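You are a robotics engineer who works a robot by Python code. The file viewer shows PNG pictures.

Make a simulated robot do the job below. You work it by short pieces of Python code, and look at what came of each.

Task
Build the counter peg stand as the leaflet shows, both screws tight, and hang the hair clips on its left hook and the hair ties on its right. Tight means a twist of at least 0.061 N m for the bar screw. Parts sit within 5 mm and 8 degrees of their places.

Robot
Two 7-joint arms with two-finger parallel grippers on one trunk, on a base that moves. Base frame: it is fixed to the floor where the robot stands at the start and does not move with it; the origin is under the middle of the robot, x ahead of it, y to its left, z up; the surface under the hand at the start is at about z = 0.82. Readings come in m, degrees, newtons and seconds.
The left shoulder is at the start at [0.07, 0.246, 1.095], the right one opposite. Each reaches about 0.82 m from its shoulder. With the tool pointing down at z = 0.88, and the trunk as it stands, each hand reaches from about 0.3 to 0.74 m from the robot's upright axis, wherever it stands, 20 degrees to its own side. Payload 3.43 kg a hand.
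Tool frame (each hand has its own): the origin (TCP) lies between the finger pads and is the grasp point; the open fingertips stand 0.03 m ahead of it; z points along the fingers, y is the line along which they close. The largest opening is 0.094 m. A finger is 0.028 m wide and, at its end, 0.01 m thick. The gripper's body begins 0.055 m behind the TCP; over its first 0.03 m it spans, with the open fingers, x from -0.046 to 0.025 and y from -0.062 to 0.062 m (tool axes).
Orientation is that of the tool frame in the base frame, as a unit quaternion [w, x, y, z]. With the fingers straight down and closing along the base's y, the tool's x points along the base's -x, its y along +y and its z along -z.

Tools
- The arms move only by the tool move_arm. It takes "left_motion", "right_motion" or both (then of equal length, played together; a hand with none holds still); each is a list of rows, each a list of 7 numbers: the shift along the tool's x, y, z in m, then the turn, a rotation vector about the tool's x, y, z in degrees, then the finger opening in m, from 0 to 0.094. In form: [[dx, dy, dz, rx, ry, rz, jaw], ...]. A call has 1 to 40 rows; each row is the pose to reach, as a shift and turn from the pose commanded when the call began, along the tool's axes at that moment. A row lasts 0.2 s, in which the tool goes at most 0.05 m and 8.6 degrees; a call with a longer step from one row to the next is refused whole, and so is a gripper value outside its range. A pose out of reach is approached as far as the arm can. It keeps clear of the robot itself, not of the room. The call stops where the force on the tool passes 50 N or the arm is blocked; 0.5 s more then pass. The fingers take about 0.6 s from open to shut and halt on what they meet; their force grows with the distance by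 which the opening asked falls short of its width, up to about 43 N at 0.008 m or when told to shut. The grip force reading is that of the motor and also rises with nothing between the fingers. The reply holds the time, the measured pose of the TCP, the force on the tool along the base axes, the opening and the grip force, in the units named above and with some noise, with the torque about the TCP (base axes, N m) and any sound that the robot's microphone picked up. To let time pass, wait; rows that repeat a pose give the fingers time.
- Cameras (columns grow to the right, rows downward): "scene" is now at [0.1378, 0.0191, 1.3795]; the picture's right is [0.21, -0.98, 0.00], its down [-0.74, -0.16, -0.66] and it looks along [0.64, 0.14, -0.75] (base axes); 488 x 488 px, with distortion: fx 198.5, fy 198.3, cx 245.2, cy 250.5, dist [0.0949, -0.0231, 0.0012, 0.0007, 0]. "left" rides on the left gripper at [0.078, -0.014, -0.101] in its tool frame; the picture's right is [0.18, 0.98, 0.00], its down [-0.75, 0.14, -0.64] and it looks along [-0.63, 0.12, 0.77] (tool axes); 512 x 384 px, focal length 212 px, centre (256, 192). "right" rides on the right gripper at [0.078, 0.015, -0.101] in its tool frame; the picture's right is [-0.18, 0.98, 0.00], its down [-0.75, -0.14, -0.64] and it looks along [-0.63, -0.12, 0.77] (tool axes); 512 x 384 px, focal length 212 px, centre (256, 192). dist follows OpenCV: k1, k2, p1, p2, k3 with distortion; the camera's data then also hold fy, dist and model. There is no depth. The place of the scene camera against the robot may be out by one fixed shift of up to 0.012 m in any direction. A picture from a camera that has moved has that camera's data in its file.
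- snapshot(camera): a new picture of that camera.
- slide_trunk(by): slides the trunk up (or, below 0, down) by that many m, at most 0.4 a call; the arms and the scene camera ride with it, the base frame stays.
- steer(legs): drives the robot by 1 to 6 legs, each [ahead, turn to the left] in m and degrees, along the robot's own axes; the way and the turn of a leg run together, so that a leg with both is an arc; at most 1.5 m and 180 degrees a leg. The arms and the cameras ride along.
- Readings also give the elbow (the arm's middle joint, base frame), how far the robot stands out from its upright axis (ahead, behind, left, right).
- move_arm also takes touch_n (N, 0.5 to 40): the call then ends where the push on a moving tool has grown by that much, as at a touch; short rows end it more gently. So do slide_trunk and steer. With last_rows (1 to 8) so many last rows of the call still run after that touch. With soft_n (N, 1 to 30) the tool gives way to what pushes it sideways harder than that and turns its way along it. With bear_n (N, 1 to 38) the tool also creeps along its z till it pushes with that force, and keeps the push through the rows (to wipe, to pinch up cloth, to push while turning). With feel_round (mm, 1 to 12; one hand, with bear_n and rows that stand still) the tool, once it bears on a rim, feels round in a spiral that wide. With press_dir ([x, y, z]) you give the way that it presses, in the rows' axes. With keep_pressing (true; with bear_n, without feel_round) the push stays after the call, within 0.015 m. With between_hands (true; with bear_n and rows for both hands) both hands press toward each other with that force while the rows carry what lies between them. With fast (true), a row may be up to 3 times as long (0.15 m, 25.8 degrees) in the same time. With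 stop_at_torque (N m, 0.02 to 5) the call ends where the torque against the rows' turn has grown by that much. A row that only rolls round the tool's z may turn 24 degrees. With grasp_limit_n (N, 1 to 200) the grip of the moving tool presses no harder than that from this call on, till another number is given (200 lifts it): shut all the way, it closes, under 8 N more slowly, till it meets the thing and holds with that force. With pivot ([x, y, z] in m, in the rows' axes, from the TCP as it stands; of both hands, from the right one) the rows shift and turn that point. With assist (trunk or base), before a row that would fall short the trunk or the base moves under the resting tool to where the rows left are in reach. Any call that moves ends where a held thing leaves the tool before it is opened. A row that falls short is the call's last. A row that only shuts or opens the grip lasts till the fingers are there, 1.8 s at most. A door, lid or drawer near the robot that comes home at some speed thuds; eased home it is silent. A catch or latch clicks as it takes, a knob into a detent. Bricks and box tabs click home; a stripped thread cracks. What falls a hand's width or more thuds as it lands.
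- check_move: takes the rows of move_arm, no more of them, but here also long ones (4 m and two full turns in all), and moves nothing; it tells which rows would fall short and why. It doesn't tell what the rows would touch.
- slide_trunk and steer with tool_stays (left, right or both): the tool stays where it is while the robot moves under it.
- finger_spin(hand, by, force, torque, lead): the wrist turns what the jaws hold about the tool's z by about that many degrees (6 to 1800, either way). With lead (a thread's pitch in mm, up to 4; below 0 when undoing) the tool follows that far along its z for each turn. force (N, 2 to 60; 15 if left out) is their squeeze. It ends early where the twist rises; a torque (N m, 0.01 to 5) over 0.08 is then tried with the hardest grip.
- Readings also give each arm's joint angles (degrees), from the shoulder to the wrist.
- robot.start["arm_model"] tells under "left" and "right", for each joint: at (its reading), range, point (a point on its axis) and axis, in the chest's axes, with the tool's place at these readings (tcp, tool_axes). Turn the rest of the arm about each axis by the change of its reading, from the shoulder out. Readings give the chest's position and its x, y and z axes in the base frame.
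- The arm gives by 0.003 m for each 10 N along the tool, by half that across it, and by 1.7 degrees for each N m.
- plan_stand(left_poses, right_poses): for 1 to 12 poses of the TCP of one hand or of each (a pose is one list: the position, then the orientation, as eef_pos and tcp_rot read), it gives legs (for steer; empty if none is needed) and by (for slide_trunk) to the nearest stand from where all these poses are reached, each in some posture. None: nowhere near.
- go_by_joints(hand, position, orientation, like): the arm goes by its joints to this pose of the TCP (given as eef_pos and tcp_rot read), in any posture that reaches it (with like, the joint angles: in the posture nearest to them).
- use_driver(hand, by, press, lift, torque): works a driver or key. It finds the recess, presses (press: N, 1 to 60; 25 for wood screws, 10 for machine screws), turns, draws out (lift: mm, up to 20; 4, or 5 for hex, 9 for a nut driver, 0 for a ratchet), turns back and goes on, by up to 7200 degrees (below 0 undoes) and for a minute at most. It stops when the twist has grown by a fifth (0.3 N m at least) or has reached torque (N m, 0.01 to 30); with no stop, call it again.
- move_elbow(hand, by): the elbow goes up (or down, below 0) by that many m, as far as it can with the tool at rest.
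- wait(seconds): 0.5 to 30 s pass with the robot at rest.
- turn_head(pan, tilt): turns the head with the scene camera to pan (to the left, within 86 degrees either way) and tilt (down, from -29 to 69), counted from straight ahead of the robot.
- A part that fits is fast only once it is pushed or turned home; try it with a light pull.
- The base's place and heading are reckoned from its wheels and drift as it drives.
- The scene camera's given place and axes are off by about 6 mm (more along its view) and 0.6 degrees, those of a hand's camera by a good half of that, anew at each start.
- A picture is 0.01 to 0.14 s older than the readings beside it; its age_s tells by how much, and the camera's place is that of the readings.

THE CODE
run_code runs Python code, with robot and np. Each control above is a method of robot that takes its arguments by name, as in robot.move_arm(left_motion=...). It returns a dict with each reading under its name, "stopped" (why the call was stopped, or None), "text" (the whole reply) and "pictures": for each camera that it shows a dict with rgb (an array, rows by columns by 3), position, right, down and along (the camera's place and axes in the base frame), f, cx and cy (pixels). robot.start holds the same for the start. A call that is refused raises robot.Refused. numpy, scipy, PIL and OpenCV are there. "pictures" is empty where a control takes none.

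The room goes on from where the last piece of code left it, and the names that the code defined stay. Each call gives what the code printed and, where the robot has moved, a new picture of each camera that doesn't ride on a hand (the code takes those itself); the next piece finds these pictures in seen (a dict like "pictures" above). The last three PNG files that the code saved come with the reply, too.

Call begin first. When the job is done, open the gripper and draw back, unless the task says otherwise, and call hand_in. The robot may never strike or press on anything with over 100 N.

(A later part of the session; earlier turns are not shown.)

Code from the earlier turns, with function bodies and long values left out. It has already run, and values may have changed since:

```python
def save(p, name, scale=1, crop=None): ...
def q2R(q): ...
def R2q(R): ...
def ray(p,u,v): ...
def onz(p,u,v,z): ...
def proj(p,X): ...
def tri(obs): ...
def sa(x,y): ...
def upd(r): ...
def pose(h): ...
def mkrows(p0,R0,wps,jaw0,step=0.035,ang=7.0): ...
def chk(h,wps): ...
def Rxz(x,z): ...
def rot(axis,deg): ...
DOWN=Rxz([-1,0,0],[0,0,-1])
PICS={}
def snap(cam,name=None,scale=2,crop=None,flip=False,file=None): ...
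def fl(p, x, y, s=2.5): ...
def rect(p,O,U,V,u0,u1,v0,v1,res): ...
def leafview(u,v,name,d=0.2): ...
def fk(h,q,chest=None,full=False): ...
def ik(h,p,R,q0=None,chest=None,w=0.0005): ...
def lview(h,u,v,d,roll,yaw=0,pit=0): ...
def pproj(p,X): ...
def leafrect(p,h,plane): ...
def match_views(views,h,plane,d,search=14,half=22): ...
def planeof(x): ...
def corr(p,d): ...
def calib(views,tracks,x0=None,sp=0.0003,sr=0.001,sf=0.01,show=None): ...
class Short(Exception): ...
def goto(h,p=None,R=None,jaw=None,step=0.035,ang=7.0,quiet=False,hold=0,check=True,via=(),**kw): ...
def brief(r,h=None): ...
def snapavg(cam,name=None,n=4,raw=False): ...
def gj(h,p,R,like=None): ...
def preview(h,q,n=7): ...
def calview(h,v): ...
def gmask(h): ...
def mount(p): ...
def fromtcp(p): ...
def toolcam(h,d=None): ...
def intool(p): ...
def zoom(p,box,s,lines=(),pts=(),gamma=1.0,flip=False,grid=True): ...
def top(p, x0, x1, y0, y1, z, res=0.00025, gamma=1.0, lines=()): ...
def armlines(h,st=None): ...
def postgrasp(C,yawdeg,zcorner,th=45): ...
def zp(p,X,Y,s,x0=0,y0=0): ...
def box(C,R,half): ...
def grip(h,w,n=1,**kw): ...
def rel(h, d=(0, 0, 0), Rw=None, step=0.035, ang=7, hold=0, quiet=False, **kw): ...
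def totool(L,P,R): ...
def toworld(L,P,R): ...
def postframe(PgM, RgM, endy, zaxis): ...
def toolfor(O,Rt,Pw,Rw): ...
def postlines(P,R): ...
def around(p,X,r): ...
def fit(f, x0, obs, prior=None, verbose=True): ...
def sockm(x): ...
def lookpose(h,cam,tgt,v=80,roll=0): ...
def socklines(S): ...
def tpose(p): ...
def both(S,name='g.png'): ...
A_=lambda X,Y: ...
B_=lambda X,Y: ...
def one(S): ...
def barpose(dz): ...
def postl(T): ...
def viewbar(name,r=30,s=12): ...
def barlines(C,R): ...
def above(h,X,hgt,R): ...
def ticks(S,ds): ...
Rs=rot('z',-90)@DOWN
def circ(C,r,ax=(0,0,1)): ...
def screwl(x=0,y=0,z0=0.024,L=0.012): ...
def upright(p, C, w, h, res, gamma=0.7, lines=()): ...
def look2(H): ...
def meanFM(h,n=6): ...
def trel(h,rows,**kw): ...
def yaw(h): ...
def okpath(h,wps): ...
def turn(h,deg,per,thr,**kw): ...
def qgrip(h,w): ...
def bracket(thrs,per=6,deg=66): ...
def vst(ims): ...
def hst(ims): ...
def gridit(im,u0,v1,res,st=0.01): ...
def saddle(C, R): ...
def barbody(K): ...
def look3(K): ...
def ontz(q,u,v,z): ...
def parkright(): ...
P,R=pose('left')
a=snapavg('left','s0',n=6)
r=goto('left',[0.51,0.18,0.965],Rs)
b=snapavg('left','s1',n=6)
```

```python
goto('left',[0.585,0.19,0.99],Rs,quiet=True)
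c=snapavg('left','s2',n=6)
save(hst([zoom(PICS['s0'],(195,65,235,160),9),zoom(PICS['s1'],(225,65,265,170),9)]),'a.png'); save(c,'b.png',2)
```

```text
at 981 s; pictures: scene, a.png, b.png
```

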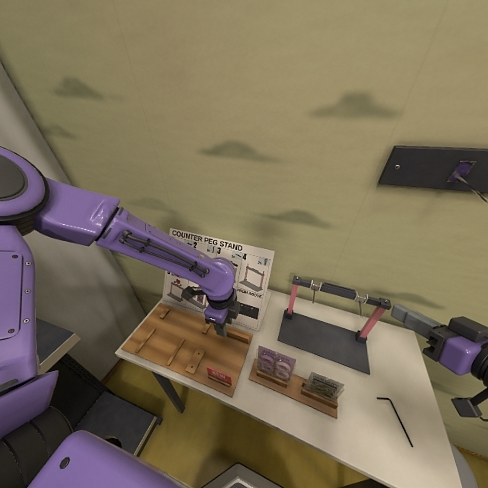

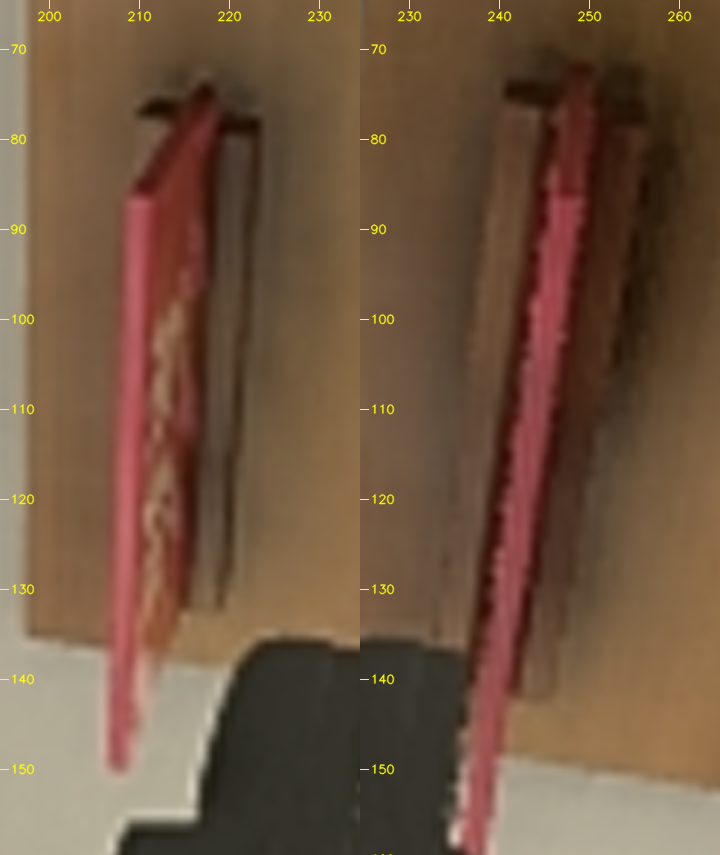

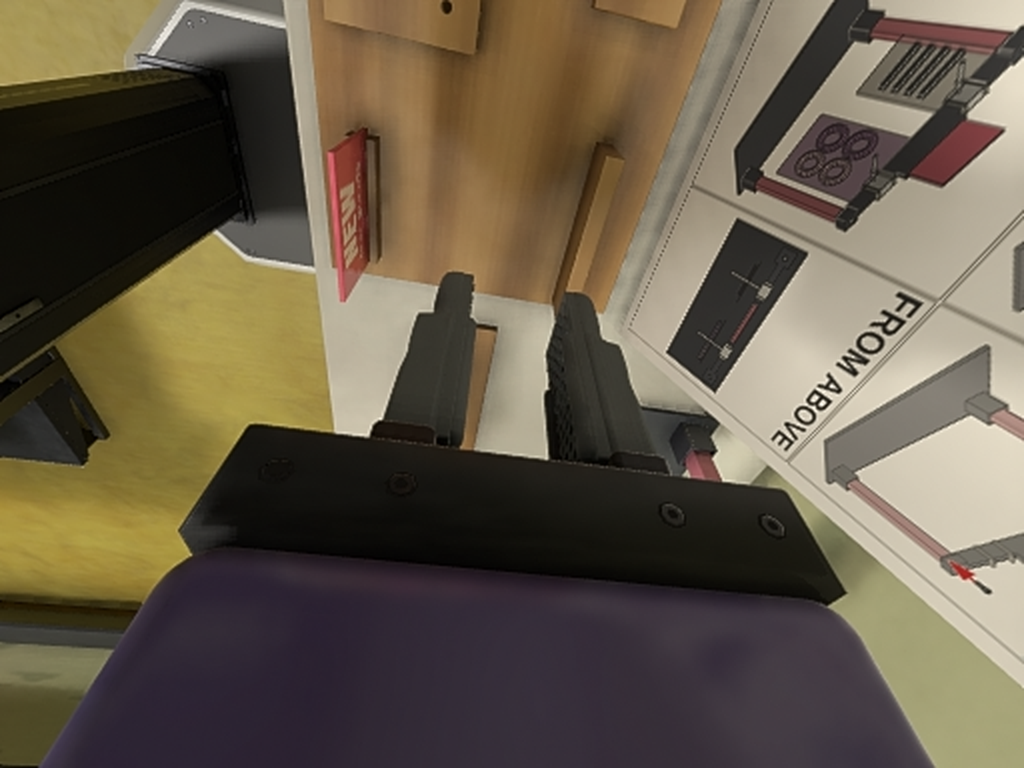

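```python
save(zoom(PICS['s2'],(150,58,200,158),9),'a.png')
s0,s1,s2=PICS['s0'],PICS['s1'],PICS['s2']
print(tri([(s0,210,86.2),(s1,247.6,86.3),(s2,165.6,75.3)]))
print(tri([(s0,207.6,150.2),(s2,171.2,150.5)]))
print(tri([(s0,217.5,74),(s1,249,72),(s2,181.5,64.5)]))
```

```text
(array([0.4986, 0.2149, 0.8863]), [0.0007, 0.0004, 0.0004])
(array([0.4978, 0.1374, 0.8825]), [0.0001, 0.0001])
(array([0.4987, 0.2152, 0.834 ]), [0.0007, 0.0003, 0.0008])
at 981 s; pictures: a.png
```

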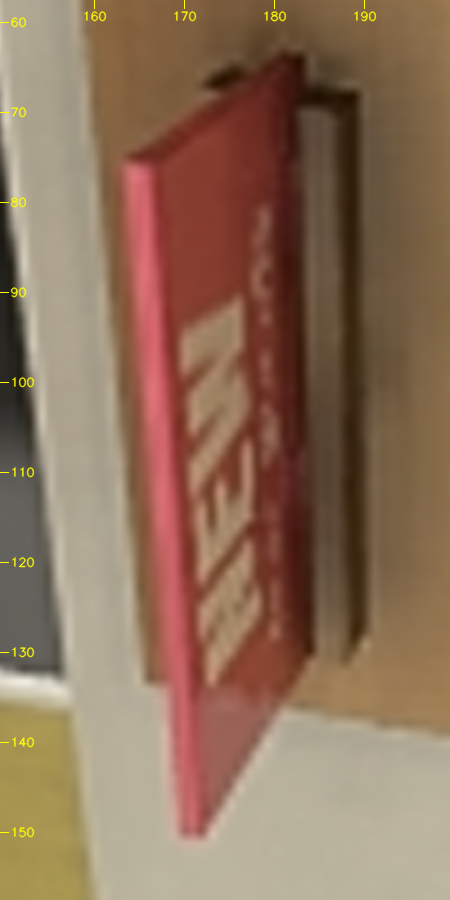

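```python
def onx(p,u,v,x):
    o,d=ray(p,u,v); return o+d*(x-o[0])/d[0]
print(tri([(s0,210,86.2),(s1,247.6,86.3),(s2,164.7,74.9)]))
print(tri([(s0,207.6,150.2),(s2,170.8,150.4)]))
print(tri([(s0,217.5,74),(s1,249,72),(s2,182,63.6)]))
for z in (0.882,0.885):
    print([onz(s1,u,v,z).round(4) for u,v in [(247.6,86.3),(238.5,150),(246.2,86.3),(249.1,86.3)]])
    print([onz(s2,u,v,z).round(4) for u,v in [(164.7,74.9),(170.8,150.4)]])
    print([onz(s0,u,v,z).round(4) for u,v in [(210,86.2),(207.6,150.2)]])
```

```text
(array([0.4987, 0.2156, 0.8884]), [0.0006, 0.0003, 0.0003])
(array([0.4982, 0.1388, 0.8847]), [0.0, 0.0])
(array([0.4986, 0.2151, 0.8318]), [0.0006, 0.0003, 0.0003])
[array([0.499 , 0.2141, 0.882 ]), array([0.4994, 0.1558, 0.882 ]), array([0.4979, 0.2139, 0.882 ]), array([0.5002, 0.2144, 0.882 ])]
[array([0.4968, 0.214 , 0.882 ]), array([0.4973, 0.137 , 0.882 ])]
[array([0.4973, 0.2135, 0.882 ]), array([0.4977, 0.1372, 0.882 ])]
[array([0.4989, 0.2149, 0.885 ]), array([0.4994, 0.1575, 0.885 ]), array([0.4978, 0.2147, 0.885 ]), array([0.5001, 0.2151, 0.885 ])]
[array([0.4978, 0.2148, 0.885 ]), array([0.4983, 0.1389, 0.885 ])]
[array([0.4977, 0.2143, 0.885 ]), array([0.4982, 0.139 , 0.885 ])]
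at 981 s; pictures: none, as the robot has not moved
```

```python
goto('left',[0.52,0.177,0.96],Rs,jaw=0.02,quiet=True)
goto('left',[0.4988,0.177,0.925],Rs,step=0.02,hold=1)
a=snapavg('left','s3',n=6)
print([onz(a,u,v,0.885).round(4) for u,v in [(256,150)]])
save(zoom(a,(215,70,305,230),6,lines=[[[0.4988,0.139,0.8855],[0.4988,0.215,0.8855],[0.4988,0.215,0.83]]]),'a.png')
```

```text
left t 983.3 pos [0.4973 0.1761 0.9249] x [0.    1.    0.001] z [-0.001  0.001 -1.   ] F [-0.8, 0.5, 0.3] M [0.0, -0.02, -0.01] w 0.0198 g 0.1 J [138.5, 16.7, 20.1, 137.5, -71.8, -30.1, 0.5] elb [0.4497, 0.3206, 1.4143]
[array([0.4969, 0.1774, 0.885 ])]
at 983 s; pictures: scene, a.png
```

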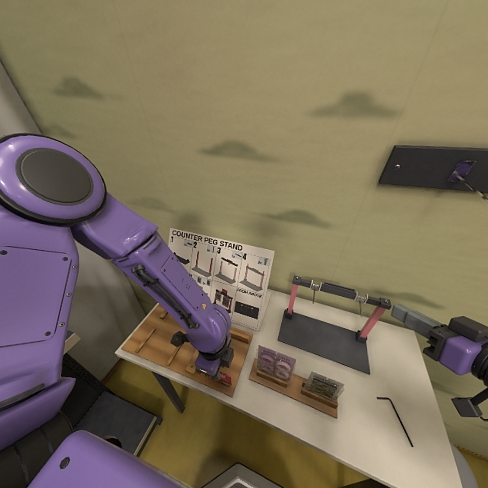

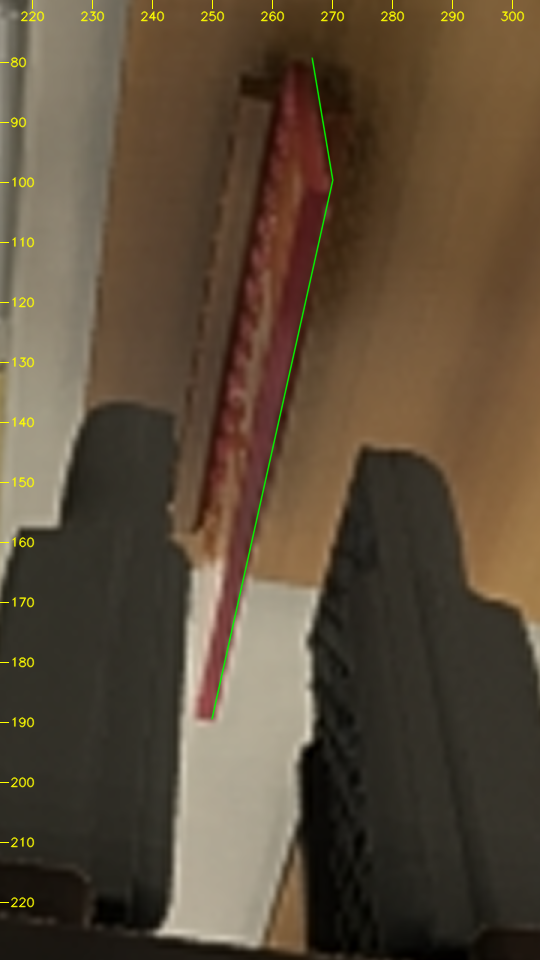

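```python
q=intool(PICS['s3'])
print(ontz(q,267.3,100.5,0.0395).round(4), ontz(q,248.6,189.5,0.0395).round(4))
r=goto('left',[0.4988,0.177,0.897],Rs,step=0.01,hold=1,touch_n=4)
a=snapavg('left','s4',n=6)
save(zoom(a,(215,70,305,230),6),'a.png')
```

```text
[0.0384 0.0005 0.0395] [-0.0372  0.0009  0.0395]
left t 984.9 pos [0.4986 0.177  0.8971] x [0.    1.    0.001] z [-0.001  0.001 -1.   ] F [0.5, 0.6, -0.6] M [0.01, 0.01, 0.0] w 0.0198 g 0.0 J [133.1, 13.2, 18.6, 135.0, -80.7, -26.0, 6.9] elb [0.4708, 0.3051, 1.3943]
at 985 s; pictures: scene, a.png
```

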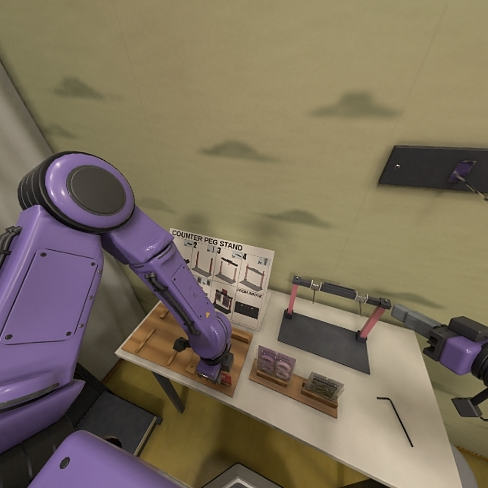

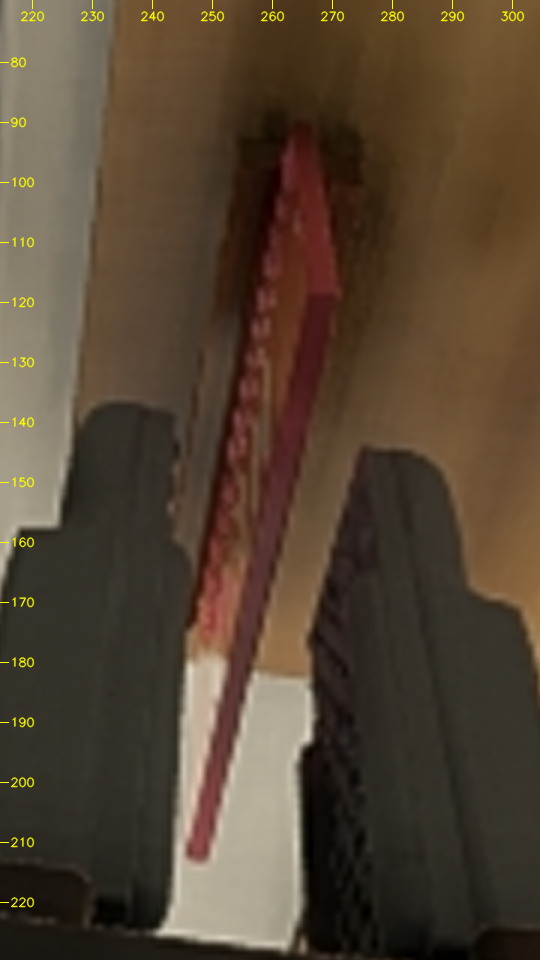

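```python
q=intool(PICS['s4'])
print(ontz(q,268.7,118.5,0.0115).round(4), ontz(q,247.3,213,0.0115).round(4))
rel('left',[0.0005,0,0],quiet=True)
grip('left',0.010); grip('left',0.005); grip('left',0.0,n=2,grasp_limit_n=200)
print(meanFM('left',2))
a=snapavg('left','s5',n=6)
save(zoom(a,(215,70,305,230),6),'a.png')
```

```text
[0.0374 0.0003 0.0115] [-0.0376  0.0007  0.0115]
left t 985.9 pos [0.5    0.1772 0.8976] x [0.    1.    0.001] z [-0.001  0.001 -1.   ] F [0.1, 0.3, 0.3] M [-0.03, 0.0, 0.0] w 0.0096 g 0.1 J [133.0, 13.2, 18.6, 134.8, -80.5, -26.1, 6.6] elb [0.4686, 0.3017, 1.3974]
   left_mean force : [-0.41, 0.1, 0.36]
   right_mean force : [-0.02, 0.26, -0.26]
left t 986.9 pos [0.5001 0.1772 0.8974] x [0.    1.    0.001] z [-0.001  0.001 -1.   ] F [0.0, 0.8, 0.2] M [0.0, 0.03, 0.01] w 0.0055 g 0.1 J [133.0, 13.2, 18.6, 134.8, -80.5, -26.1, 6.6] elb [0.4686, 0.3017, 1.3974]
   left_mean force : [-0.04, 0.16, 0.11]
   right_mean force : [0.11, -0.19, -0.16]
left t 987.6 pos [0.5    0.1771 0.8975] x [0.    1.    0.001] z [-0.001  0.001 -1.   ] F [-1.0, 0.0, 0.4] M [-0.01, 0.0, -0.03] w 0.0018 g 42.9 J [133.0, 13.2, 18.7, 134.8, -80.3, -26.1, 6.5] elb [0.4725, 0.3062, 1.3957]
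   left_mean force : [-0.19, 0.04, 0.39]
   right_mean force : [-0.09, 0.0, -0.2]
(array([-0.395,  0.155,  0.545]), array([ 0.01 ,  0.005, -0.01 ]))
at 989 s; pictures: scene, a.png
```

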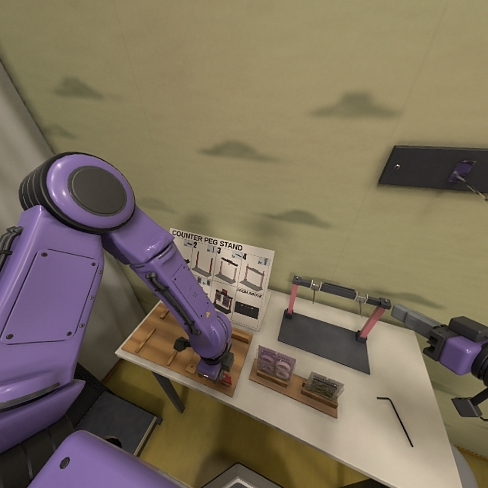

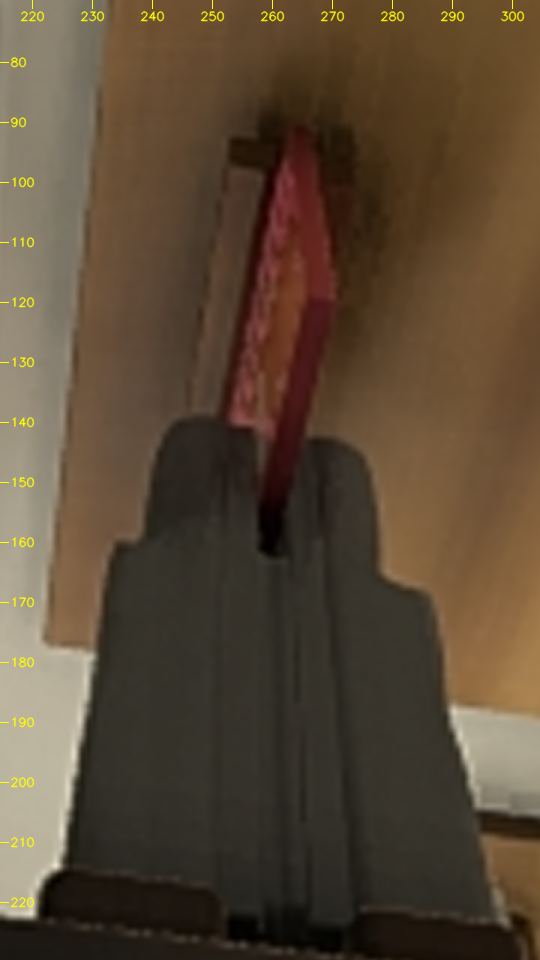

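```python
r=rel('left',[0,0,0.025],step=0.005,touch_n=5)
r=rel('left',[0.005,0,0.04],step=0.02)
a=snapavg('left','s6',n=6)
save(hst([zoom(PICS['s5'],(235,70,295,170),8),zoom(a,(235,70,295,170),8)]),'a.png')
```

```text
left t 990.3 pos [0.4994 0.1766 0.9211] x [0.    1.    0.001] z [-0.001  0.001 -1.   ] F [0.7, -0.5, 0.3] M [0.05, 0.02, 0.01] w 0.0018 g 43.0 J [137.7, 16.6, 19.7, 137.0, -72.6, -29.7, 0.6] elb [0.4508, 0.3187, 1.4122]
left t 991.5 pos [0.5042 0.1778 0.961 ] x [0.    1.    0.001] z [-0.001  0.001 -1.   ] F [-0.7, -0.3, -0.5] M [0.03, 0.01, -0.01] w 0.0018 g 43.3 J [144.7, 22.5, 22.0, 138.6, -60.2, -38.0, -7.5] elb [0.4239, 0.3502, 1.4269]
at 992 s; pictures: scene, a.png
```

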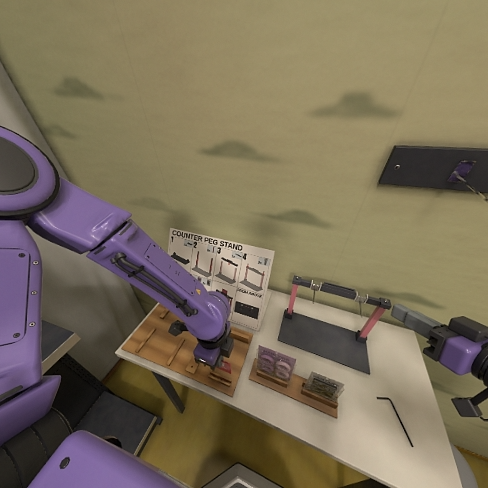

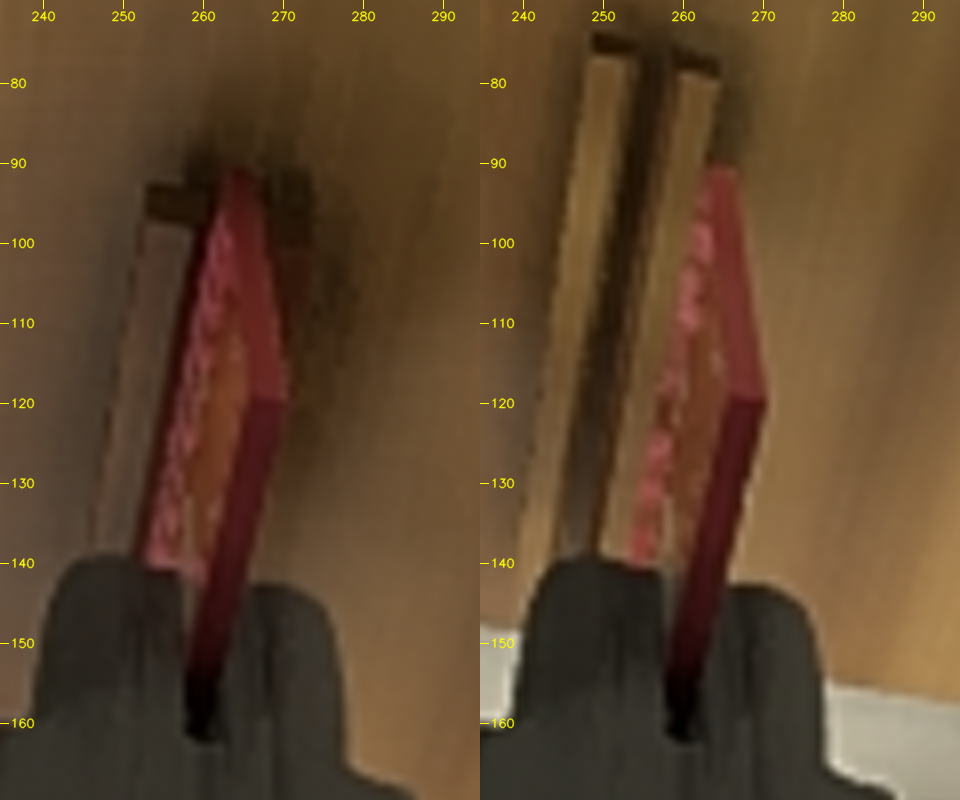

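```python
goto('left',[0.55,0.23,1.04],Rs,quiet=True)
goto('left',[0.60,0.27,1.135],rot('z',26)@Rs)
r=upd(robot.steer(legs=[[0,-27]])); print(r['robot x, y, heading'],r['left_eef_pos'],r['right_eef_pos'],r['chest position'])
chk('left',[([0.70,-0.05,1.135],Rs),([0.78,-0.10,1.135],Rs),([0.78,-0.10,1.10],Rs)])
```

```text
left t 994.3 pos [0.5997 0.2698 1.1352] x [-0.438  0.899  0.001] z [ 0.001  0.002 -1.   ] F [-0.4, 0.9, 0.3] M [0.0, -0.01, 0.03] w 0.0018 g 42.9 J [168.2, 34.4, 14.1, 118.8, -20.0, -75.0, -13.6] elb [0.3206, 0.4067, 1.4542]
[0.1752, 0.0017, -26.4] [0.6771, 0.0445, 1.1359] [0.5115, -0.4077, 1.1307] [0.1774, -0.0009, 1.2224]
every row is in reach
at 996 s; pictures: scene
```

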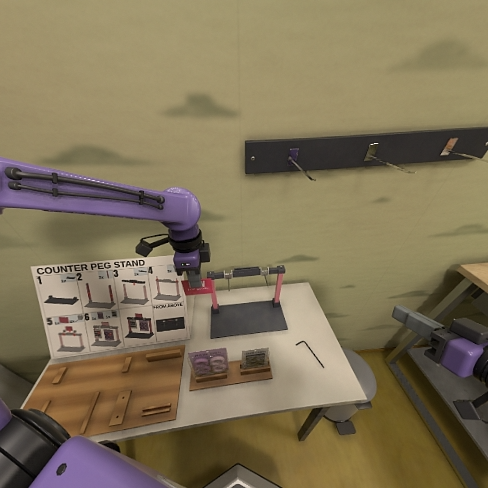

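```python
goto('left',[0.72,-0.06,1.137],Rs,quiet=True)
r=goto('left',[0.779,-0.10,1.135],Rs,step=0.02,hold=1)
a=snapavg('left','s7',n=8)
save(a,'a.png',2)
save(zoom(a,(225,55,305,175),8,gamma=0.7),'b.png')
```

```text
left t 999.4 pos [ 0.7785 -0.0986  1.1342] x [-0.006  1.    -0.001] z [ 0.001 -0.001 -1.   ] F [0.1, 0.2, 0.9] M [0.0, -0.01, 0.06] w 0.0018 g 42.8 J [137.5, 14.1, 27.9, 77.2, -6.6, -82.8, -14.7] elb [0.5645, 0.1432, 1.4137]
at 999 s; pictures: scene, a.png, b.png
```

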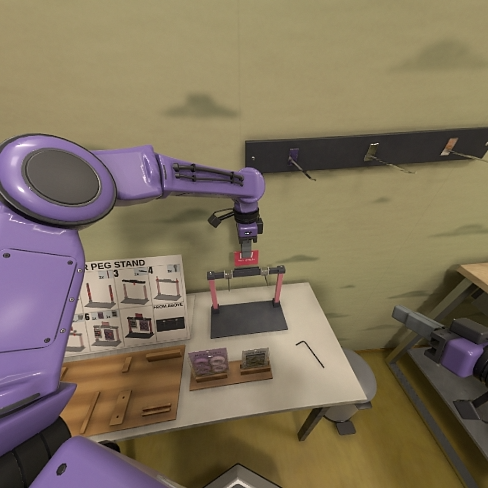

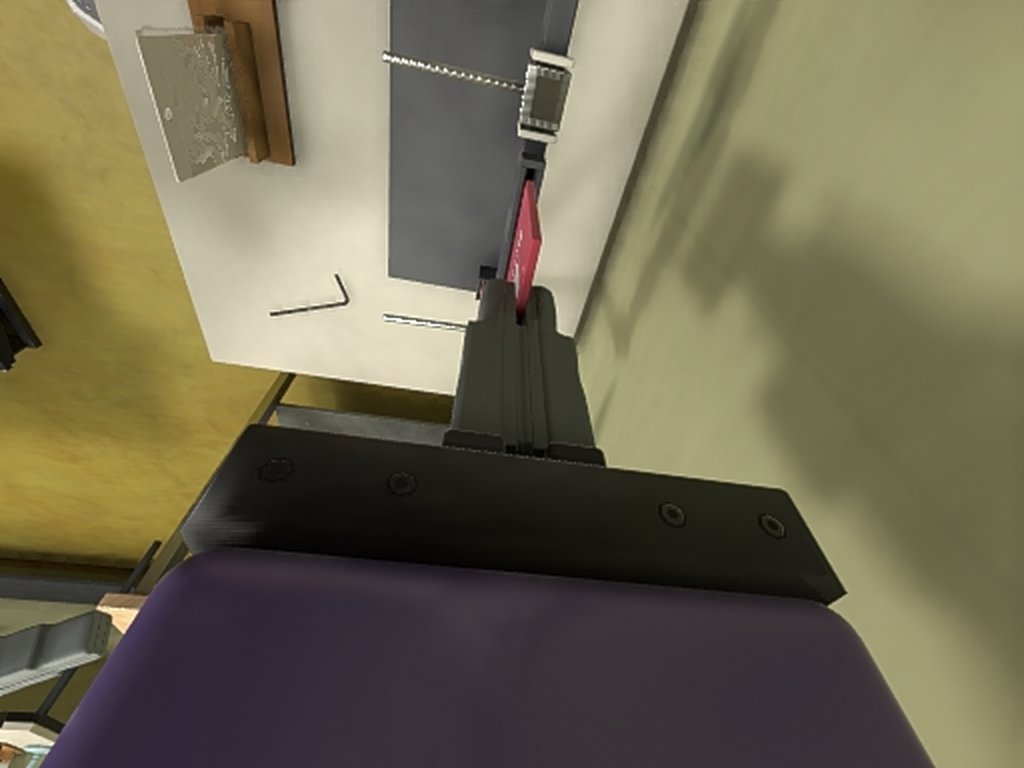

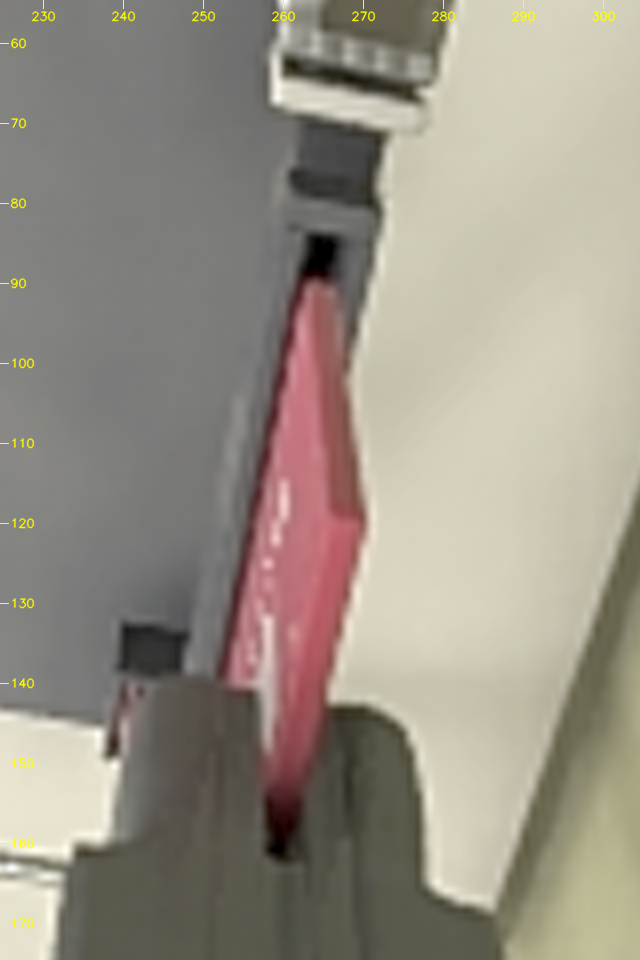

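```python
q=intool(PICS['s7'])
print('slot end',ontz(q,265,83.6,0.088).round(4),'block end',ontz(q,266,80,0.088).round(4),'sign corner',ontz(q,264.6,90.3,0.070).round(4))
from scipy.spatial.transform import Rotation as Ro
ROBS=Ro.from_quat([-0.159,0.765,-0.038,0.623]).as_matrix()
r=goto('right',[0.665,-0.082,1.117],ROBS,via=[([0.58,-0.22,1.125],ROBS)])
o=snapavg('right','o7',n=8)
save(o,'a.png',2)
save(upright(o,np.array([0.776,-0.10,1.06]),0.06,0.04,0.00012),'b.png')
```

```text
slot end [0.0371 0.001  0.088 ] block end [0.0399 0.0012 0.088 ] sign corner [0.0365 0.0002 0.07  ]
right t 1002.3 pos [ 0.6655 -0.082   1.1161] x [-0.173 -0.292 -0.941] z [ 0.965  0.141 -0.221] F [-0.5, -0.2, 0.1] M [-0.03, 0.01, 0.01] w 0.0 g 32.1 J [103.0, 10.7, 69.9, 115.3, -12.3, 75.0, -108.8] elb [0.3686, -0.4004, 1.2742]
at 1002 s; pictures: scene, a.png, b.png
```

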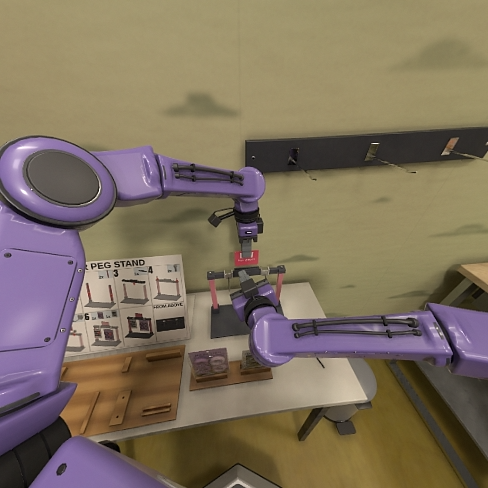

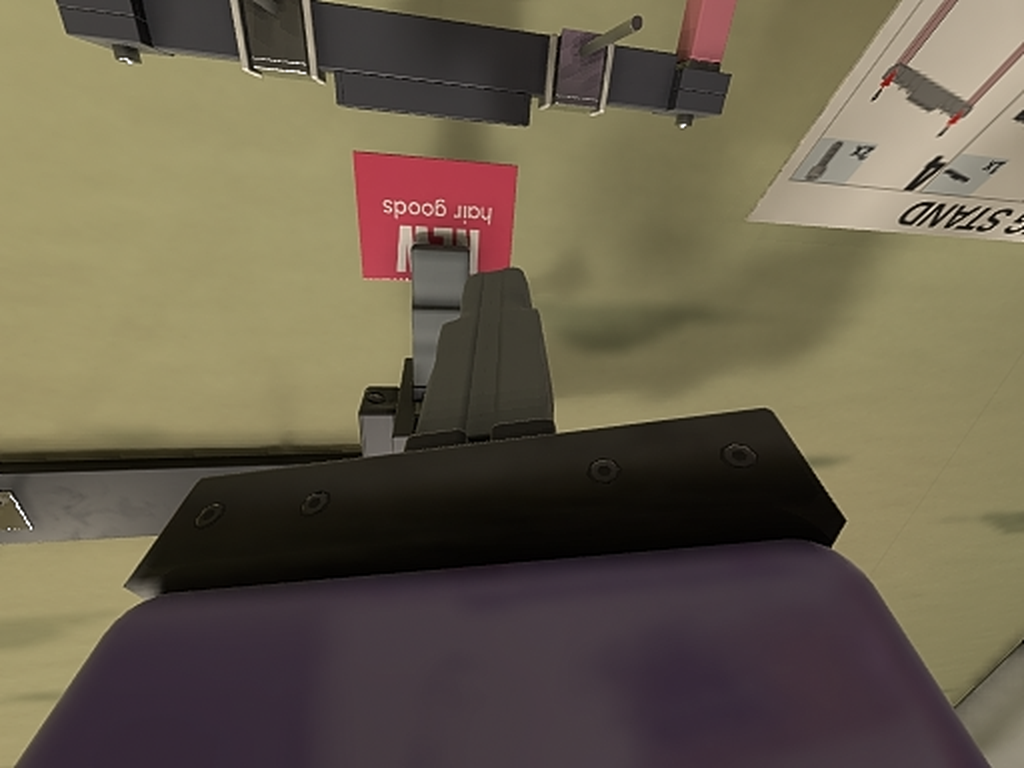

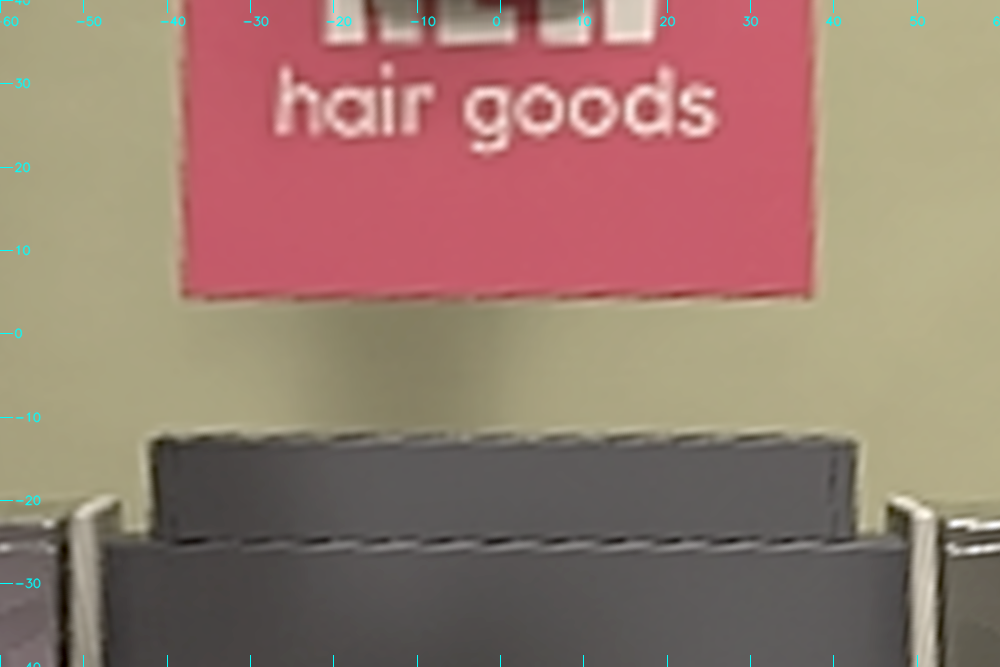

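```python
r=rel('left',[0.0008,-0.0005,-0.014],step=0.005,hold=1)
def lookS():
    a=snapavg('left','s8',n=8); o=snapavg('right','o8',n=8)
    save(zoom(a,(240,65,285,145),12,gamma=0.7),'a.png')
    save(upright(o,np.array([0.776,-0.10,1.05]),0.06,0.025,0.00012),'b.png')
lookS()
```

```text
left t 1004.0 pos [ 0.7802 -0.0995  1.1199] x [-0.006  1.     0.001] z [-0.004  0.001 -1.   ] F [0.3, -0.2, -0.3] M [0.0, -0.05, 0.02] w 0.0018 g 43.6 J [135.8, 14.5, 28.5, 77.2, -8.1, -81.8, -14.5] elb [0.5691, 0.1434, 1.4086]
at 1004 s; pictures: scene, a.png, b.png
```

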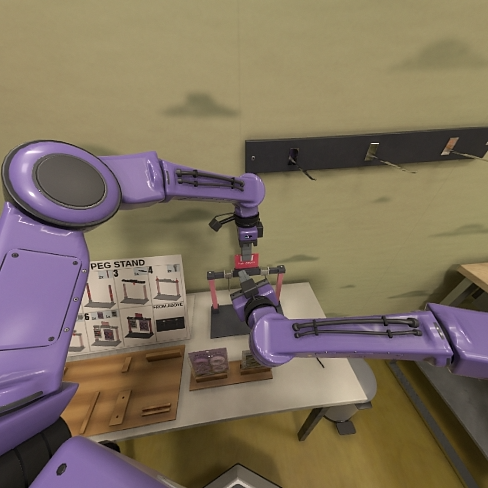

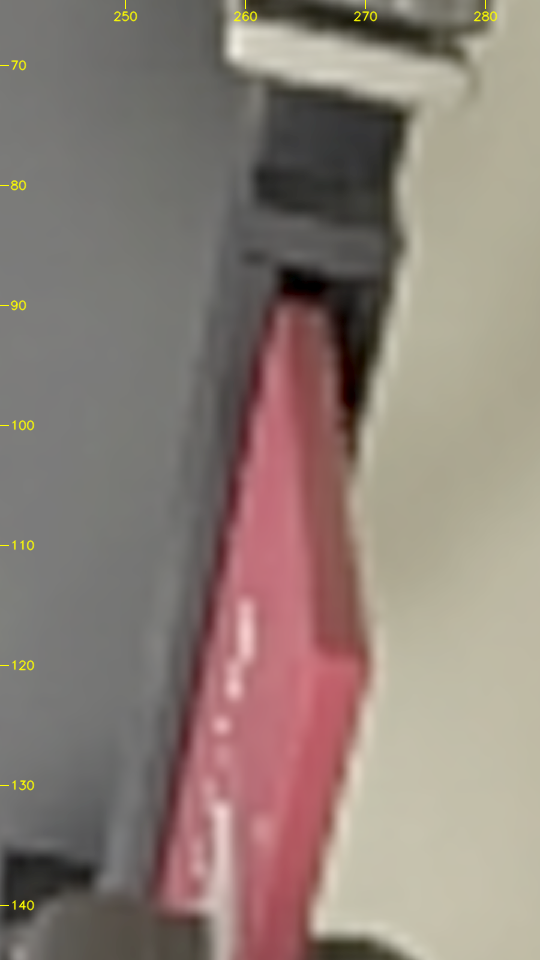

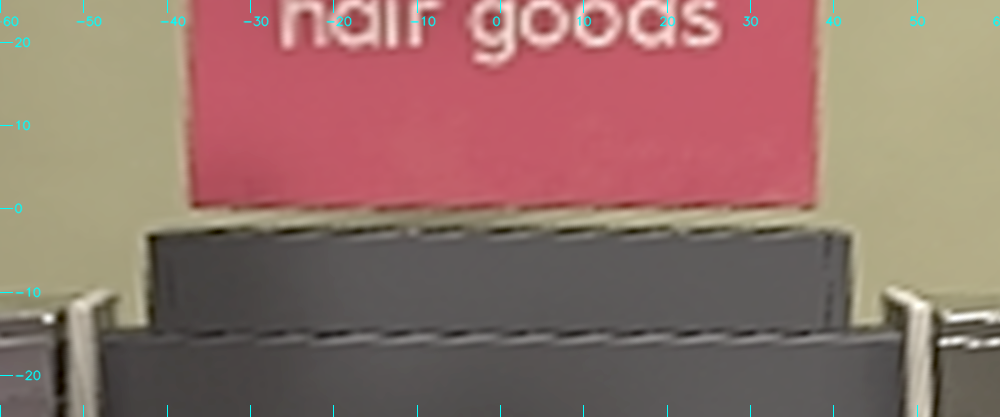

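```python
rel('left',[0,0.0004,0],hold=1,quiet=True)
r=rel('left',[0,0,-0.008],step=0.001,touch_n=2.5)
print(meanFM('left',2))
lookS()
```

```text
left t 1006.8 pos [ 0.7796 -0.0998  1.1115] x [-0.006  1.     0.001] z [-0.004  0.001 -1.   ] F [0.4, -0.6, -0.1] M [-0.01, -0.03, 0.01] w 0.0018 g 42.5 J [135.3, 14.5, 28.3, 77.7, -8.7, -80.5, -14.8] elb [0.5743, 0.1417, 1.4069]
(array([ 0.08,  0.22, -0.13]), array([ 0.   , -0.025, -0.01 ]))
at 1008 s; pictures: scene, a.png, b.png
```

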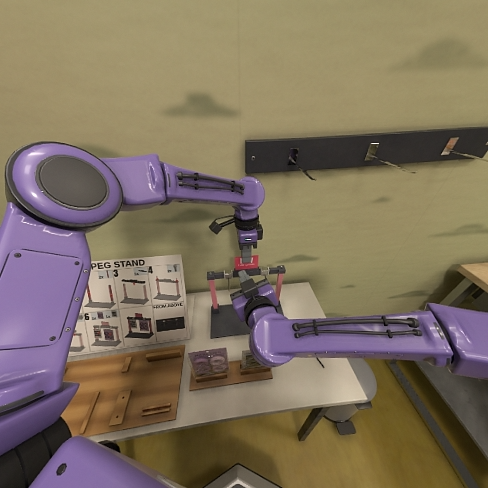

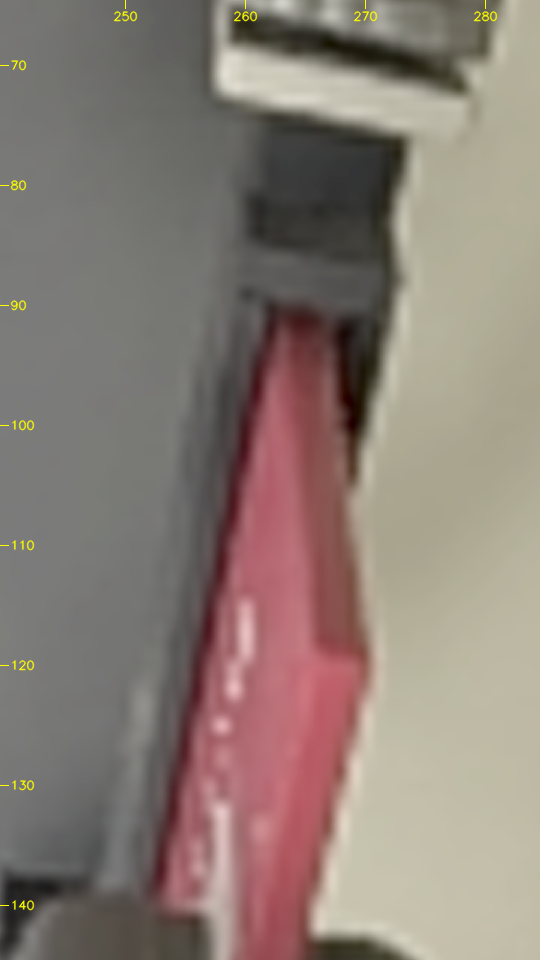

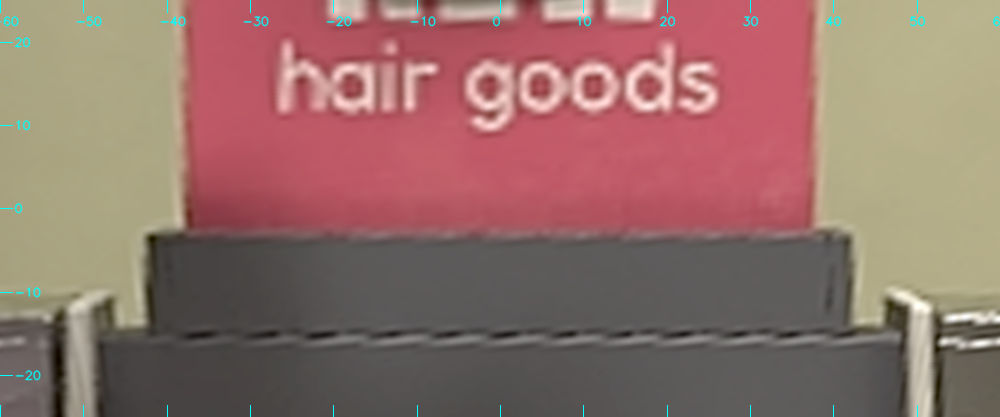

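```python
r=rel('left',[0,0,-0.016],step=0.001,touch_n=3)
print(meanFM('left',2)); print(pose('left')[0])
lookS()
```

```text
left t 1010.5 pos [ 0.7796 -0.0987  1.1048] x [-0.006  1.     0.001] z [-0.004  0.001 -1.   ] F [0.0, -0.6, 1.1] M [0.04, -0.01, -0.01] w 0.0018 g 43.0 J [134.8, 14.4, 28.0, 78.1, -9.3, -79.4, -15.1] elb [0.5721, 0.1422, 1.405]
STOPPED: stopped in row 11 (left hand): the force on the tool changed by as much as was asked; the commanded pose now lies on the row's line, as far along as the tool got
   stopped in row 11 (left hand) : the force on the tool changed by as much as was asked; the commanded pose now lies on the row's line, as far along as the tool got
(array([ 0.395, -0.115,  0.75 ]), array([ 0.015, -0.02 , -0.03 ]))
[ 0.7796 -0.0987  1.1048]
at 1012 s; pictures: scene, a.png, b.png
```

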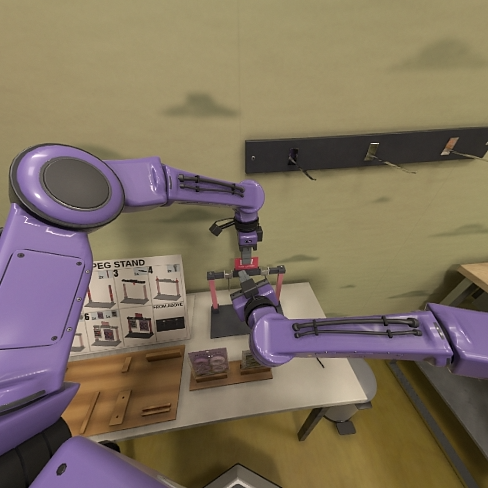

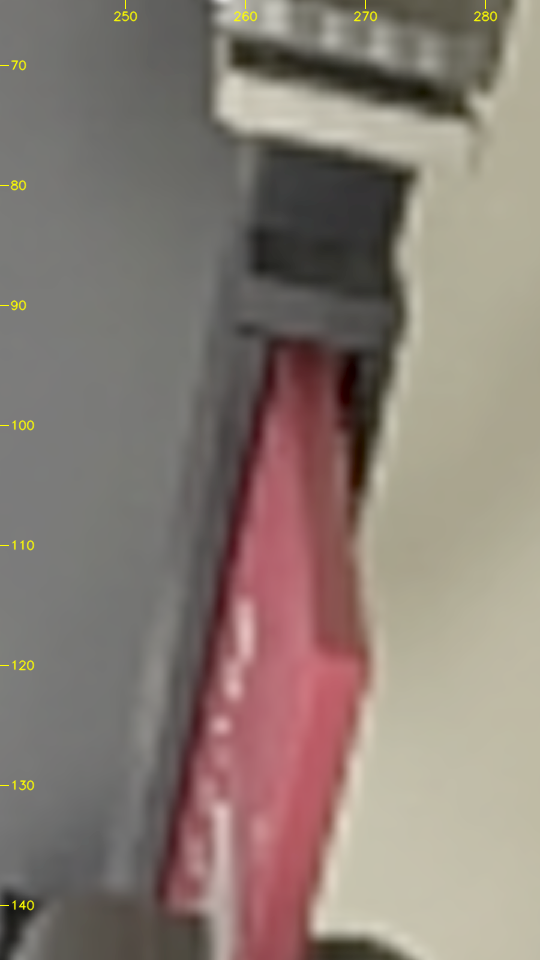

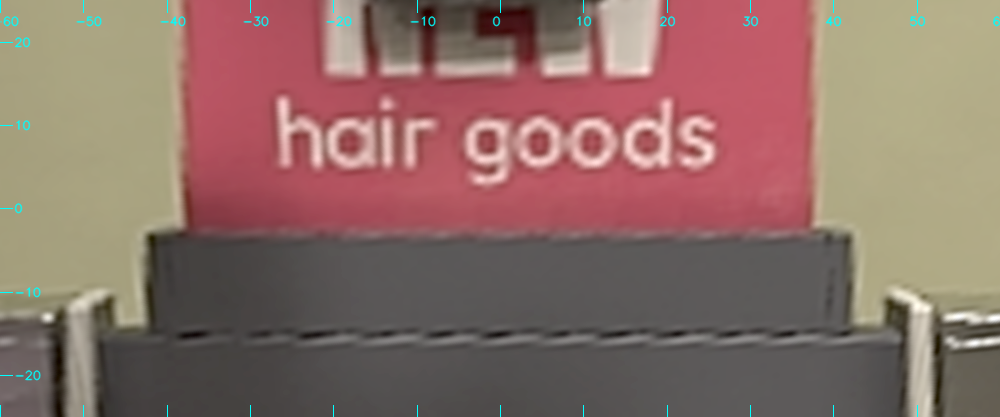

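```python
r=rel('left',[0,0,-0.004],step=0.0005,touch_n=6)
print(meanFM('left',2)); print(pose('left')[0])
lookS()
```

```text
left t 1014.0 pos [ 0.7797 -0.0987  1.1048] x [-0.006  1.     0.001] z [-0.004  0.001 -1.   ] F [-0.4, 0.6, 0.6] M [-0.01, -0.01, -0.03] w 0.0018 g 42.7 J [134.8, 14.4, 28.0, 78.1, -9.2, -79.4, -15.1] elb [0.5734, 0.139, 1.4017]
STOPPED: stopped in row 9 (left hand): the force on the tool changed by as much as was asked; the commanded pose now lies on the row's line, as far along as the tool got
   stopped in row 9 (left hand) : the force on the tool changed by as much as was asked; the commanded pose now lies on the row's line, as far along as the tool got
(array([ 0.56, -0.23,  0.4 ]), array([ 0.   , -0.015, -0.01 ]))
[ 0.7796 -0.0987  1.1048]
at 1015 s; pictures: scene, a.png, b.png
```

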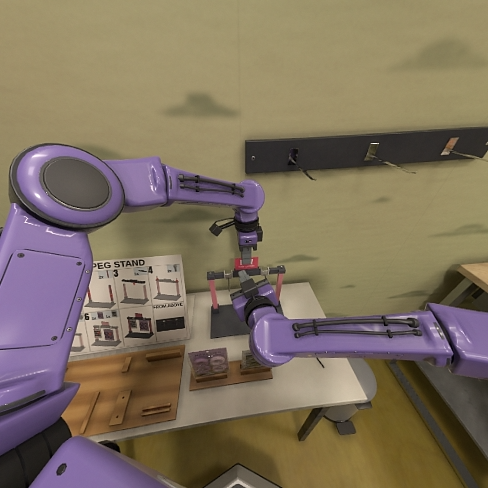

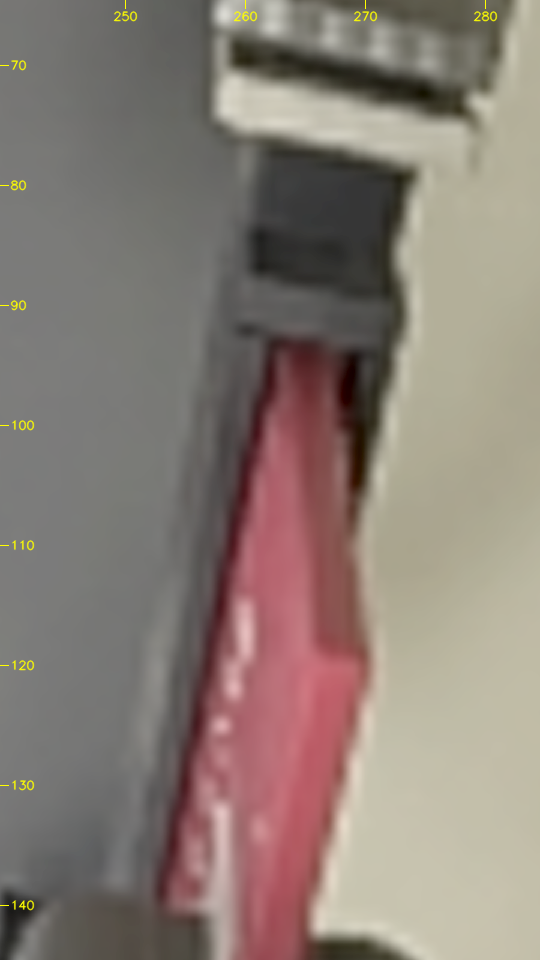

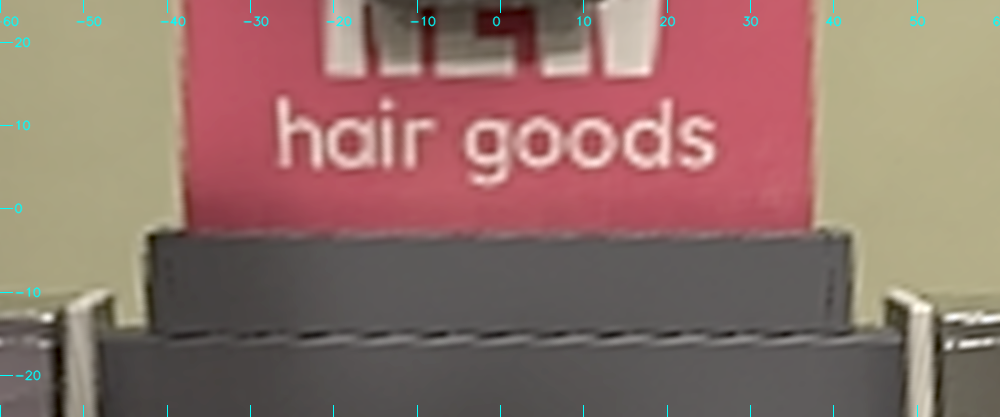

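```python
grip('left',0.008); grip('left',0.022)
r=rel('left',[0,0,0.030],step=0.01,hold=1)
a=snapavg('left','s9',n=8); o=snapavg('right','o9',n=8)
save(zoom(a,(225,55,305,195),7,gamma=0.7),'a.png')
save(upright(o,np.array([0.776,-0.10,1.06]),0.06,0.045,0.00012),'b.png')
```

```text
left t 1015.5 pos [ 0.7798 -0.0987  1.1046] x [-0.006  1.     0.001] z [-0.004  0.001 -1.   ] F [-0.1, -0.2, -0.4] M [0.02, -0.01, 0.03] w 0.0073 g 0.0 J [134.8, 14.4, 28.0, 78.1, -9.2, -79.4, -15.2] elb [0.5734, 0.139, 1.4017]
   left_mean force : [0.12, 0.13, -0.04]
   right_mean force : [-0.29, 0.18, -0.54]
left t 1016.3 pos [ 0.78   -0.0987  1.1045] x [-0.006  1.     0.001] z [-0.004  0.001 -1.   ] F [-0.8, -0.3, 0.8] M [0.02, 0.0, -0.02] w 0.0225 g 0.0 J [134.7, 14.4, 28.0, 78.0, -9.2, -79.4, -15.2] elb [0.5734, 0.139, 1.4017]
   left_mean force : [0.33, 0.29, 0.23]
   right_mean force : [0.06, -0.18, -0.36]
left t 1017.7 pos [ 0.7791 -0.0993  1.1354] x [-0.006  1.     0.001] z [-0.004  0.001 -1.   ] F [0.1, 1.1, 0.2] M [0.0, 0.03, 0.0] w 0.0225 g 0.1 J [137.1, 14.2, 28.5, 76.4, -6.3, -84.0, -14.2] elb [0.5672, 0.1429, 1.4112]
at 1018 s; pictures: scene, a.png, b.png
```

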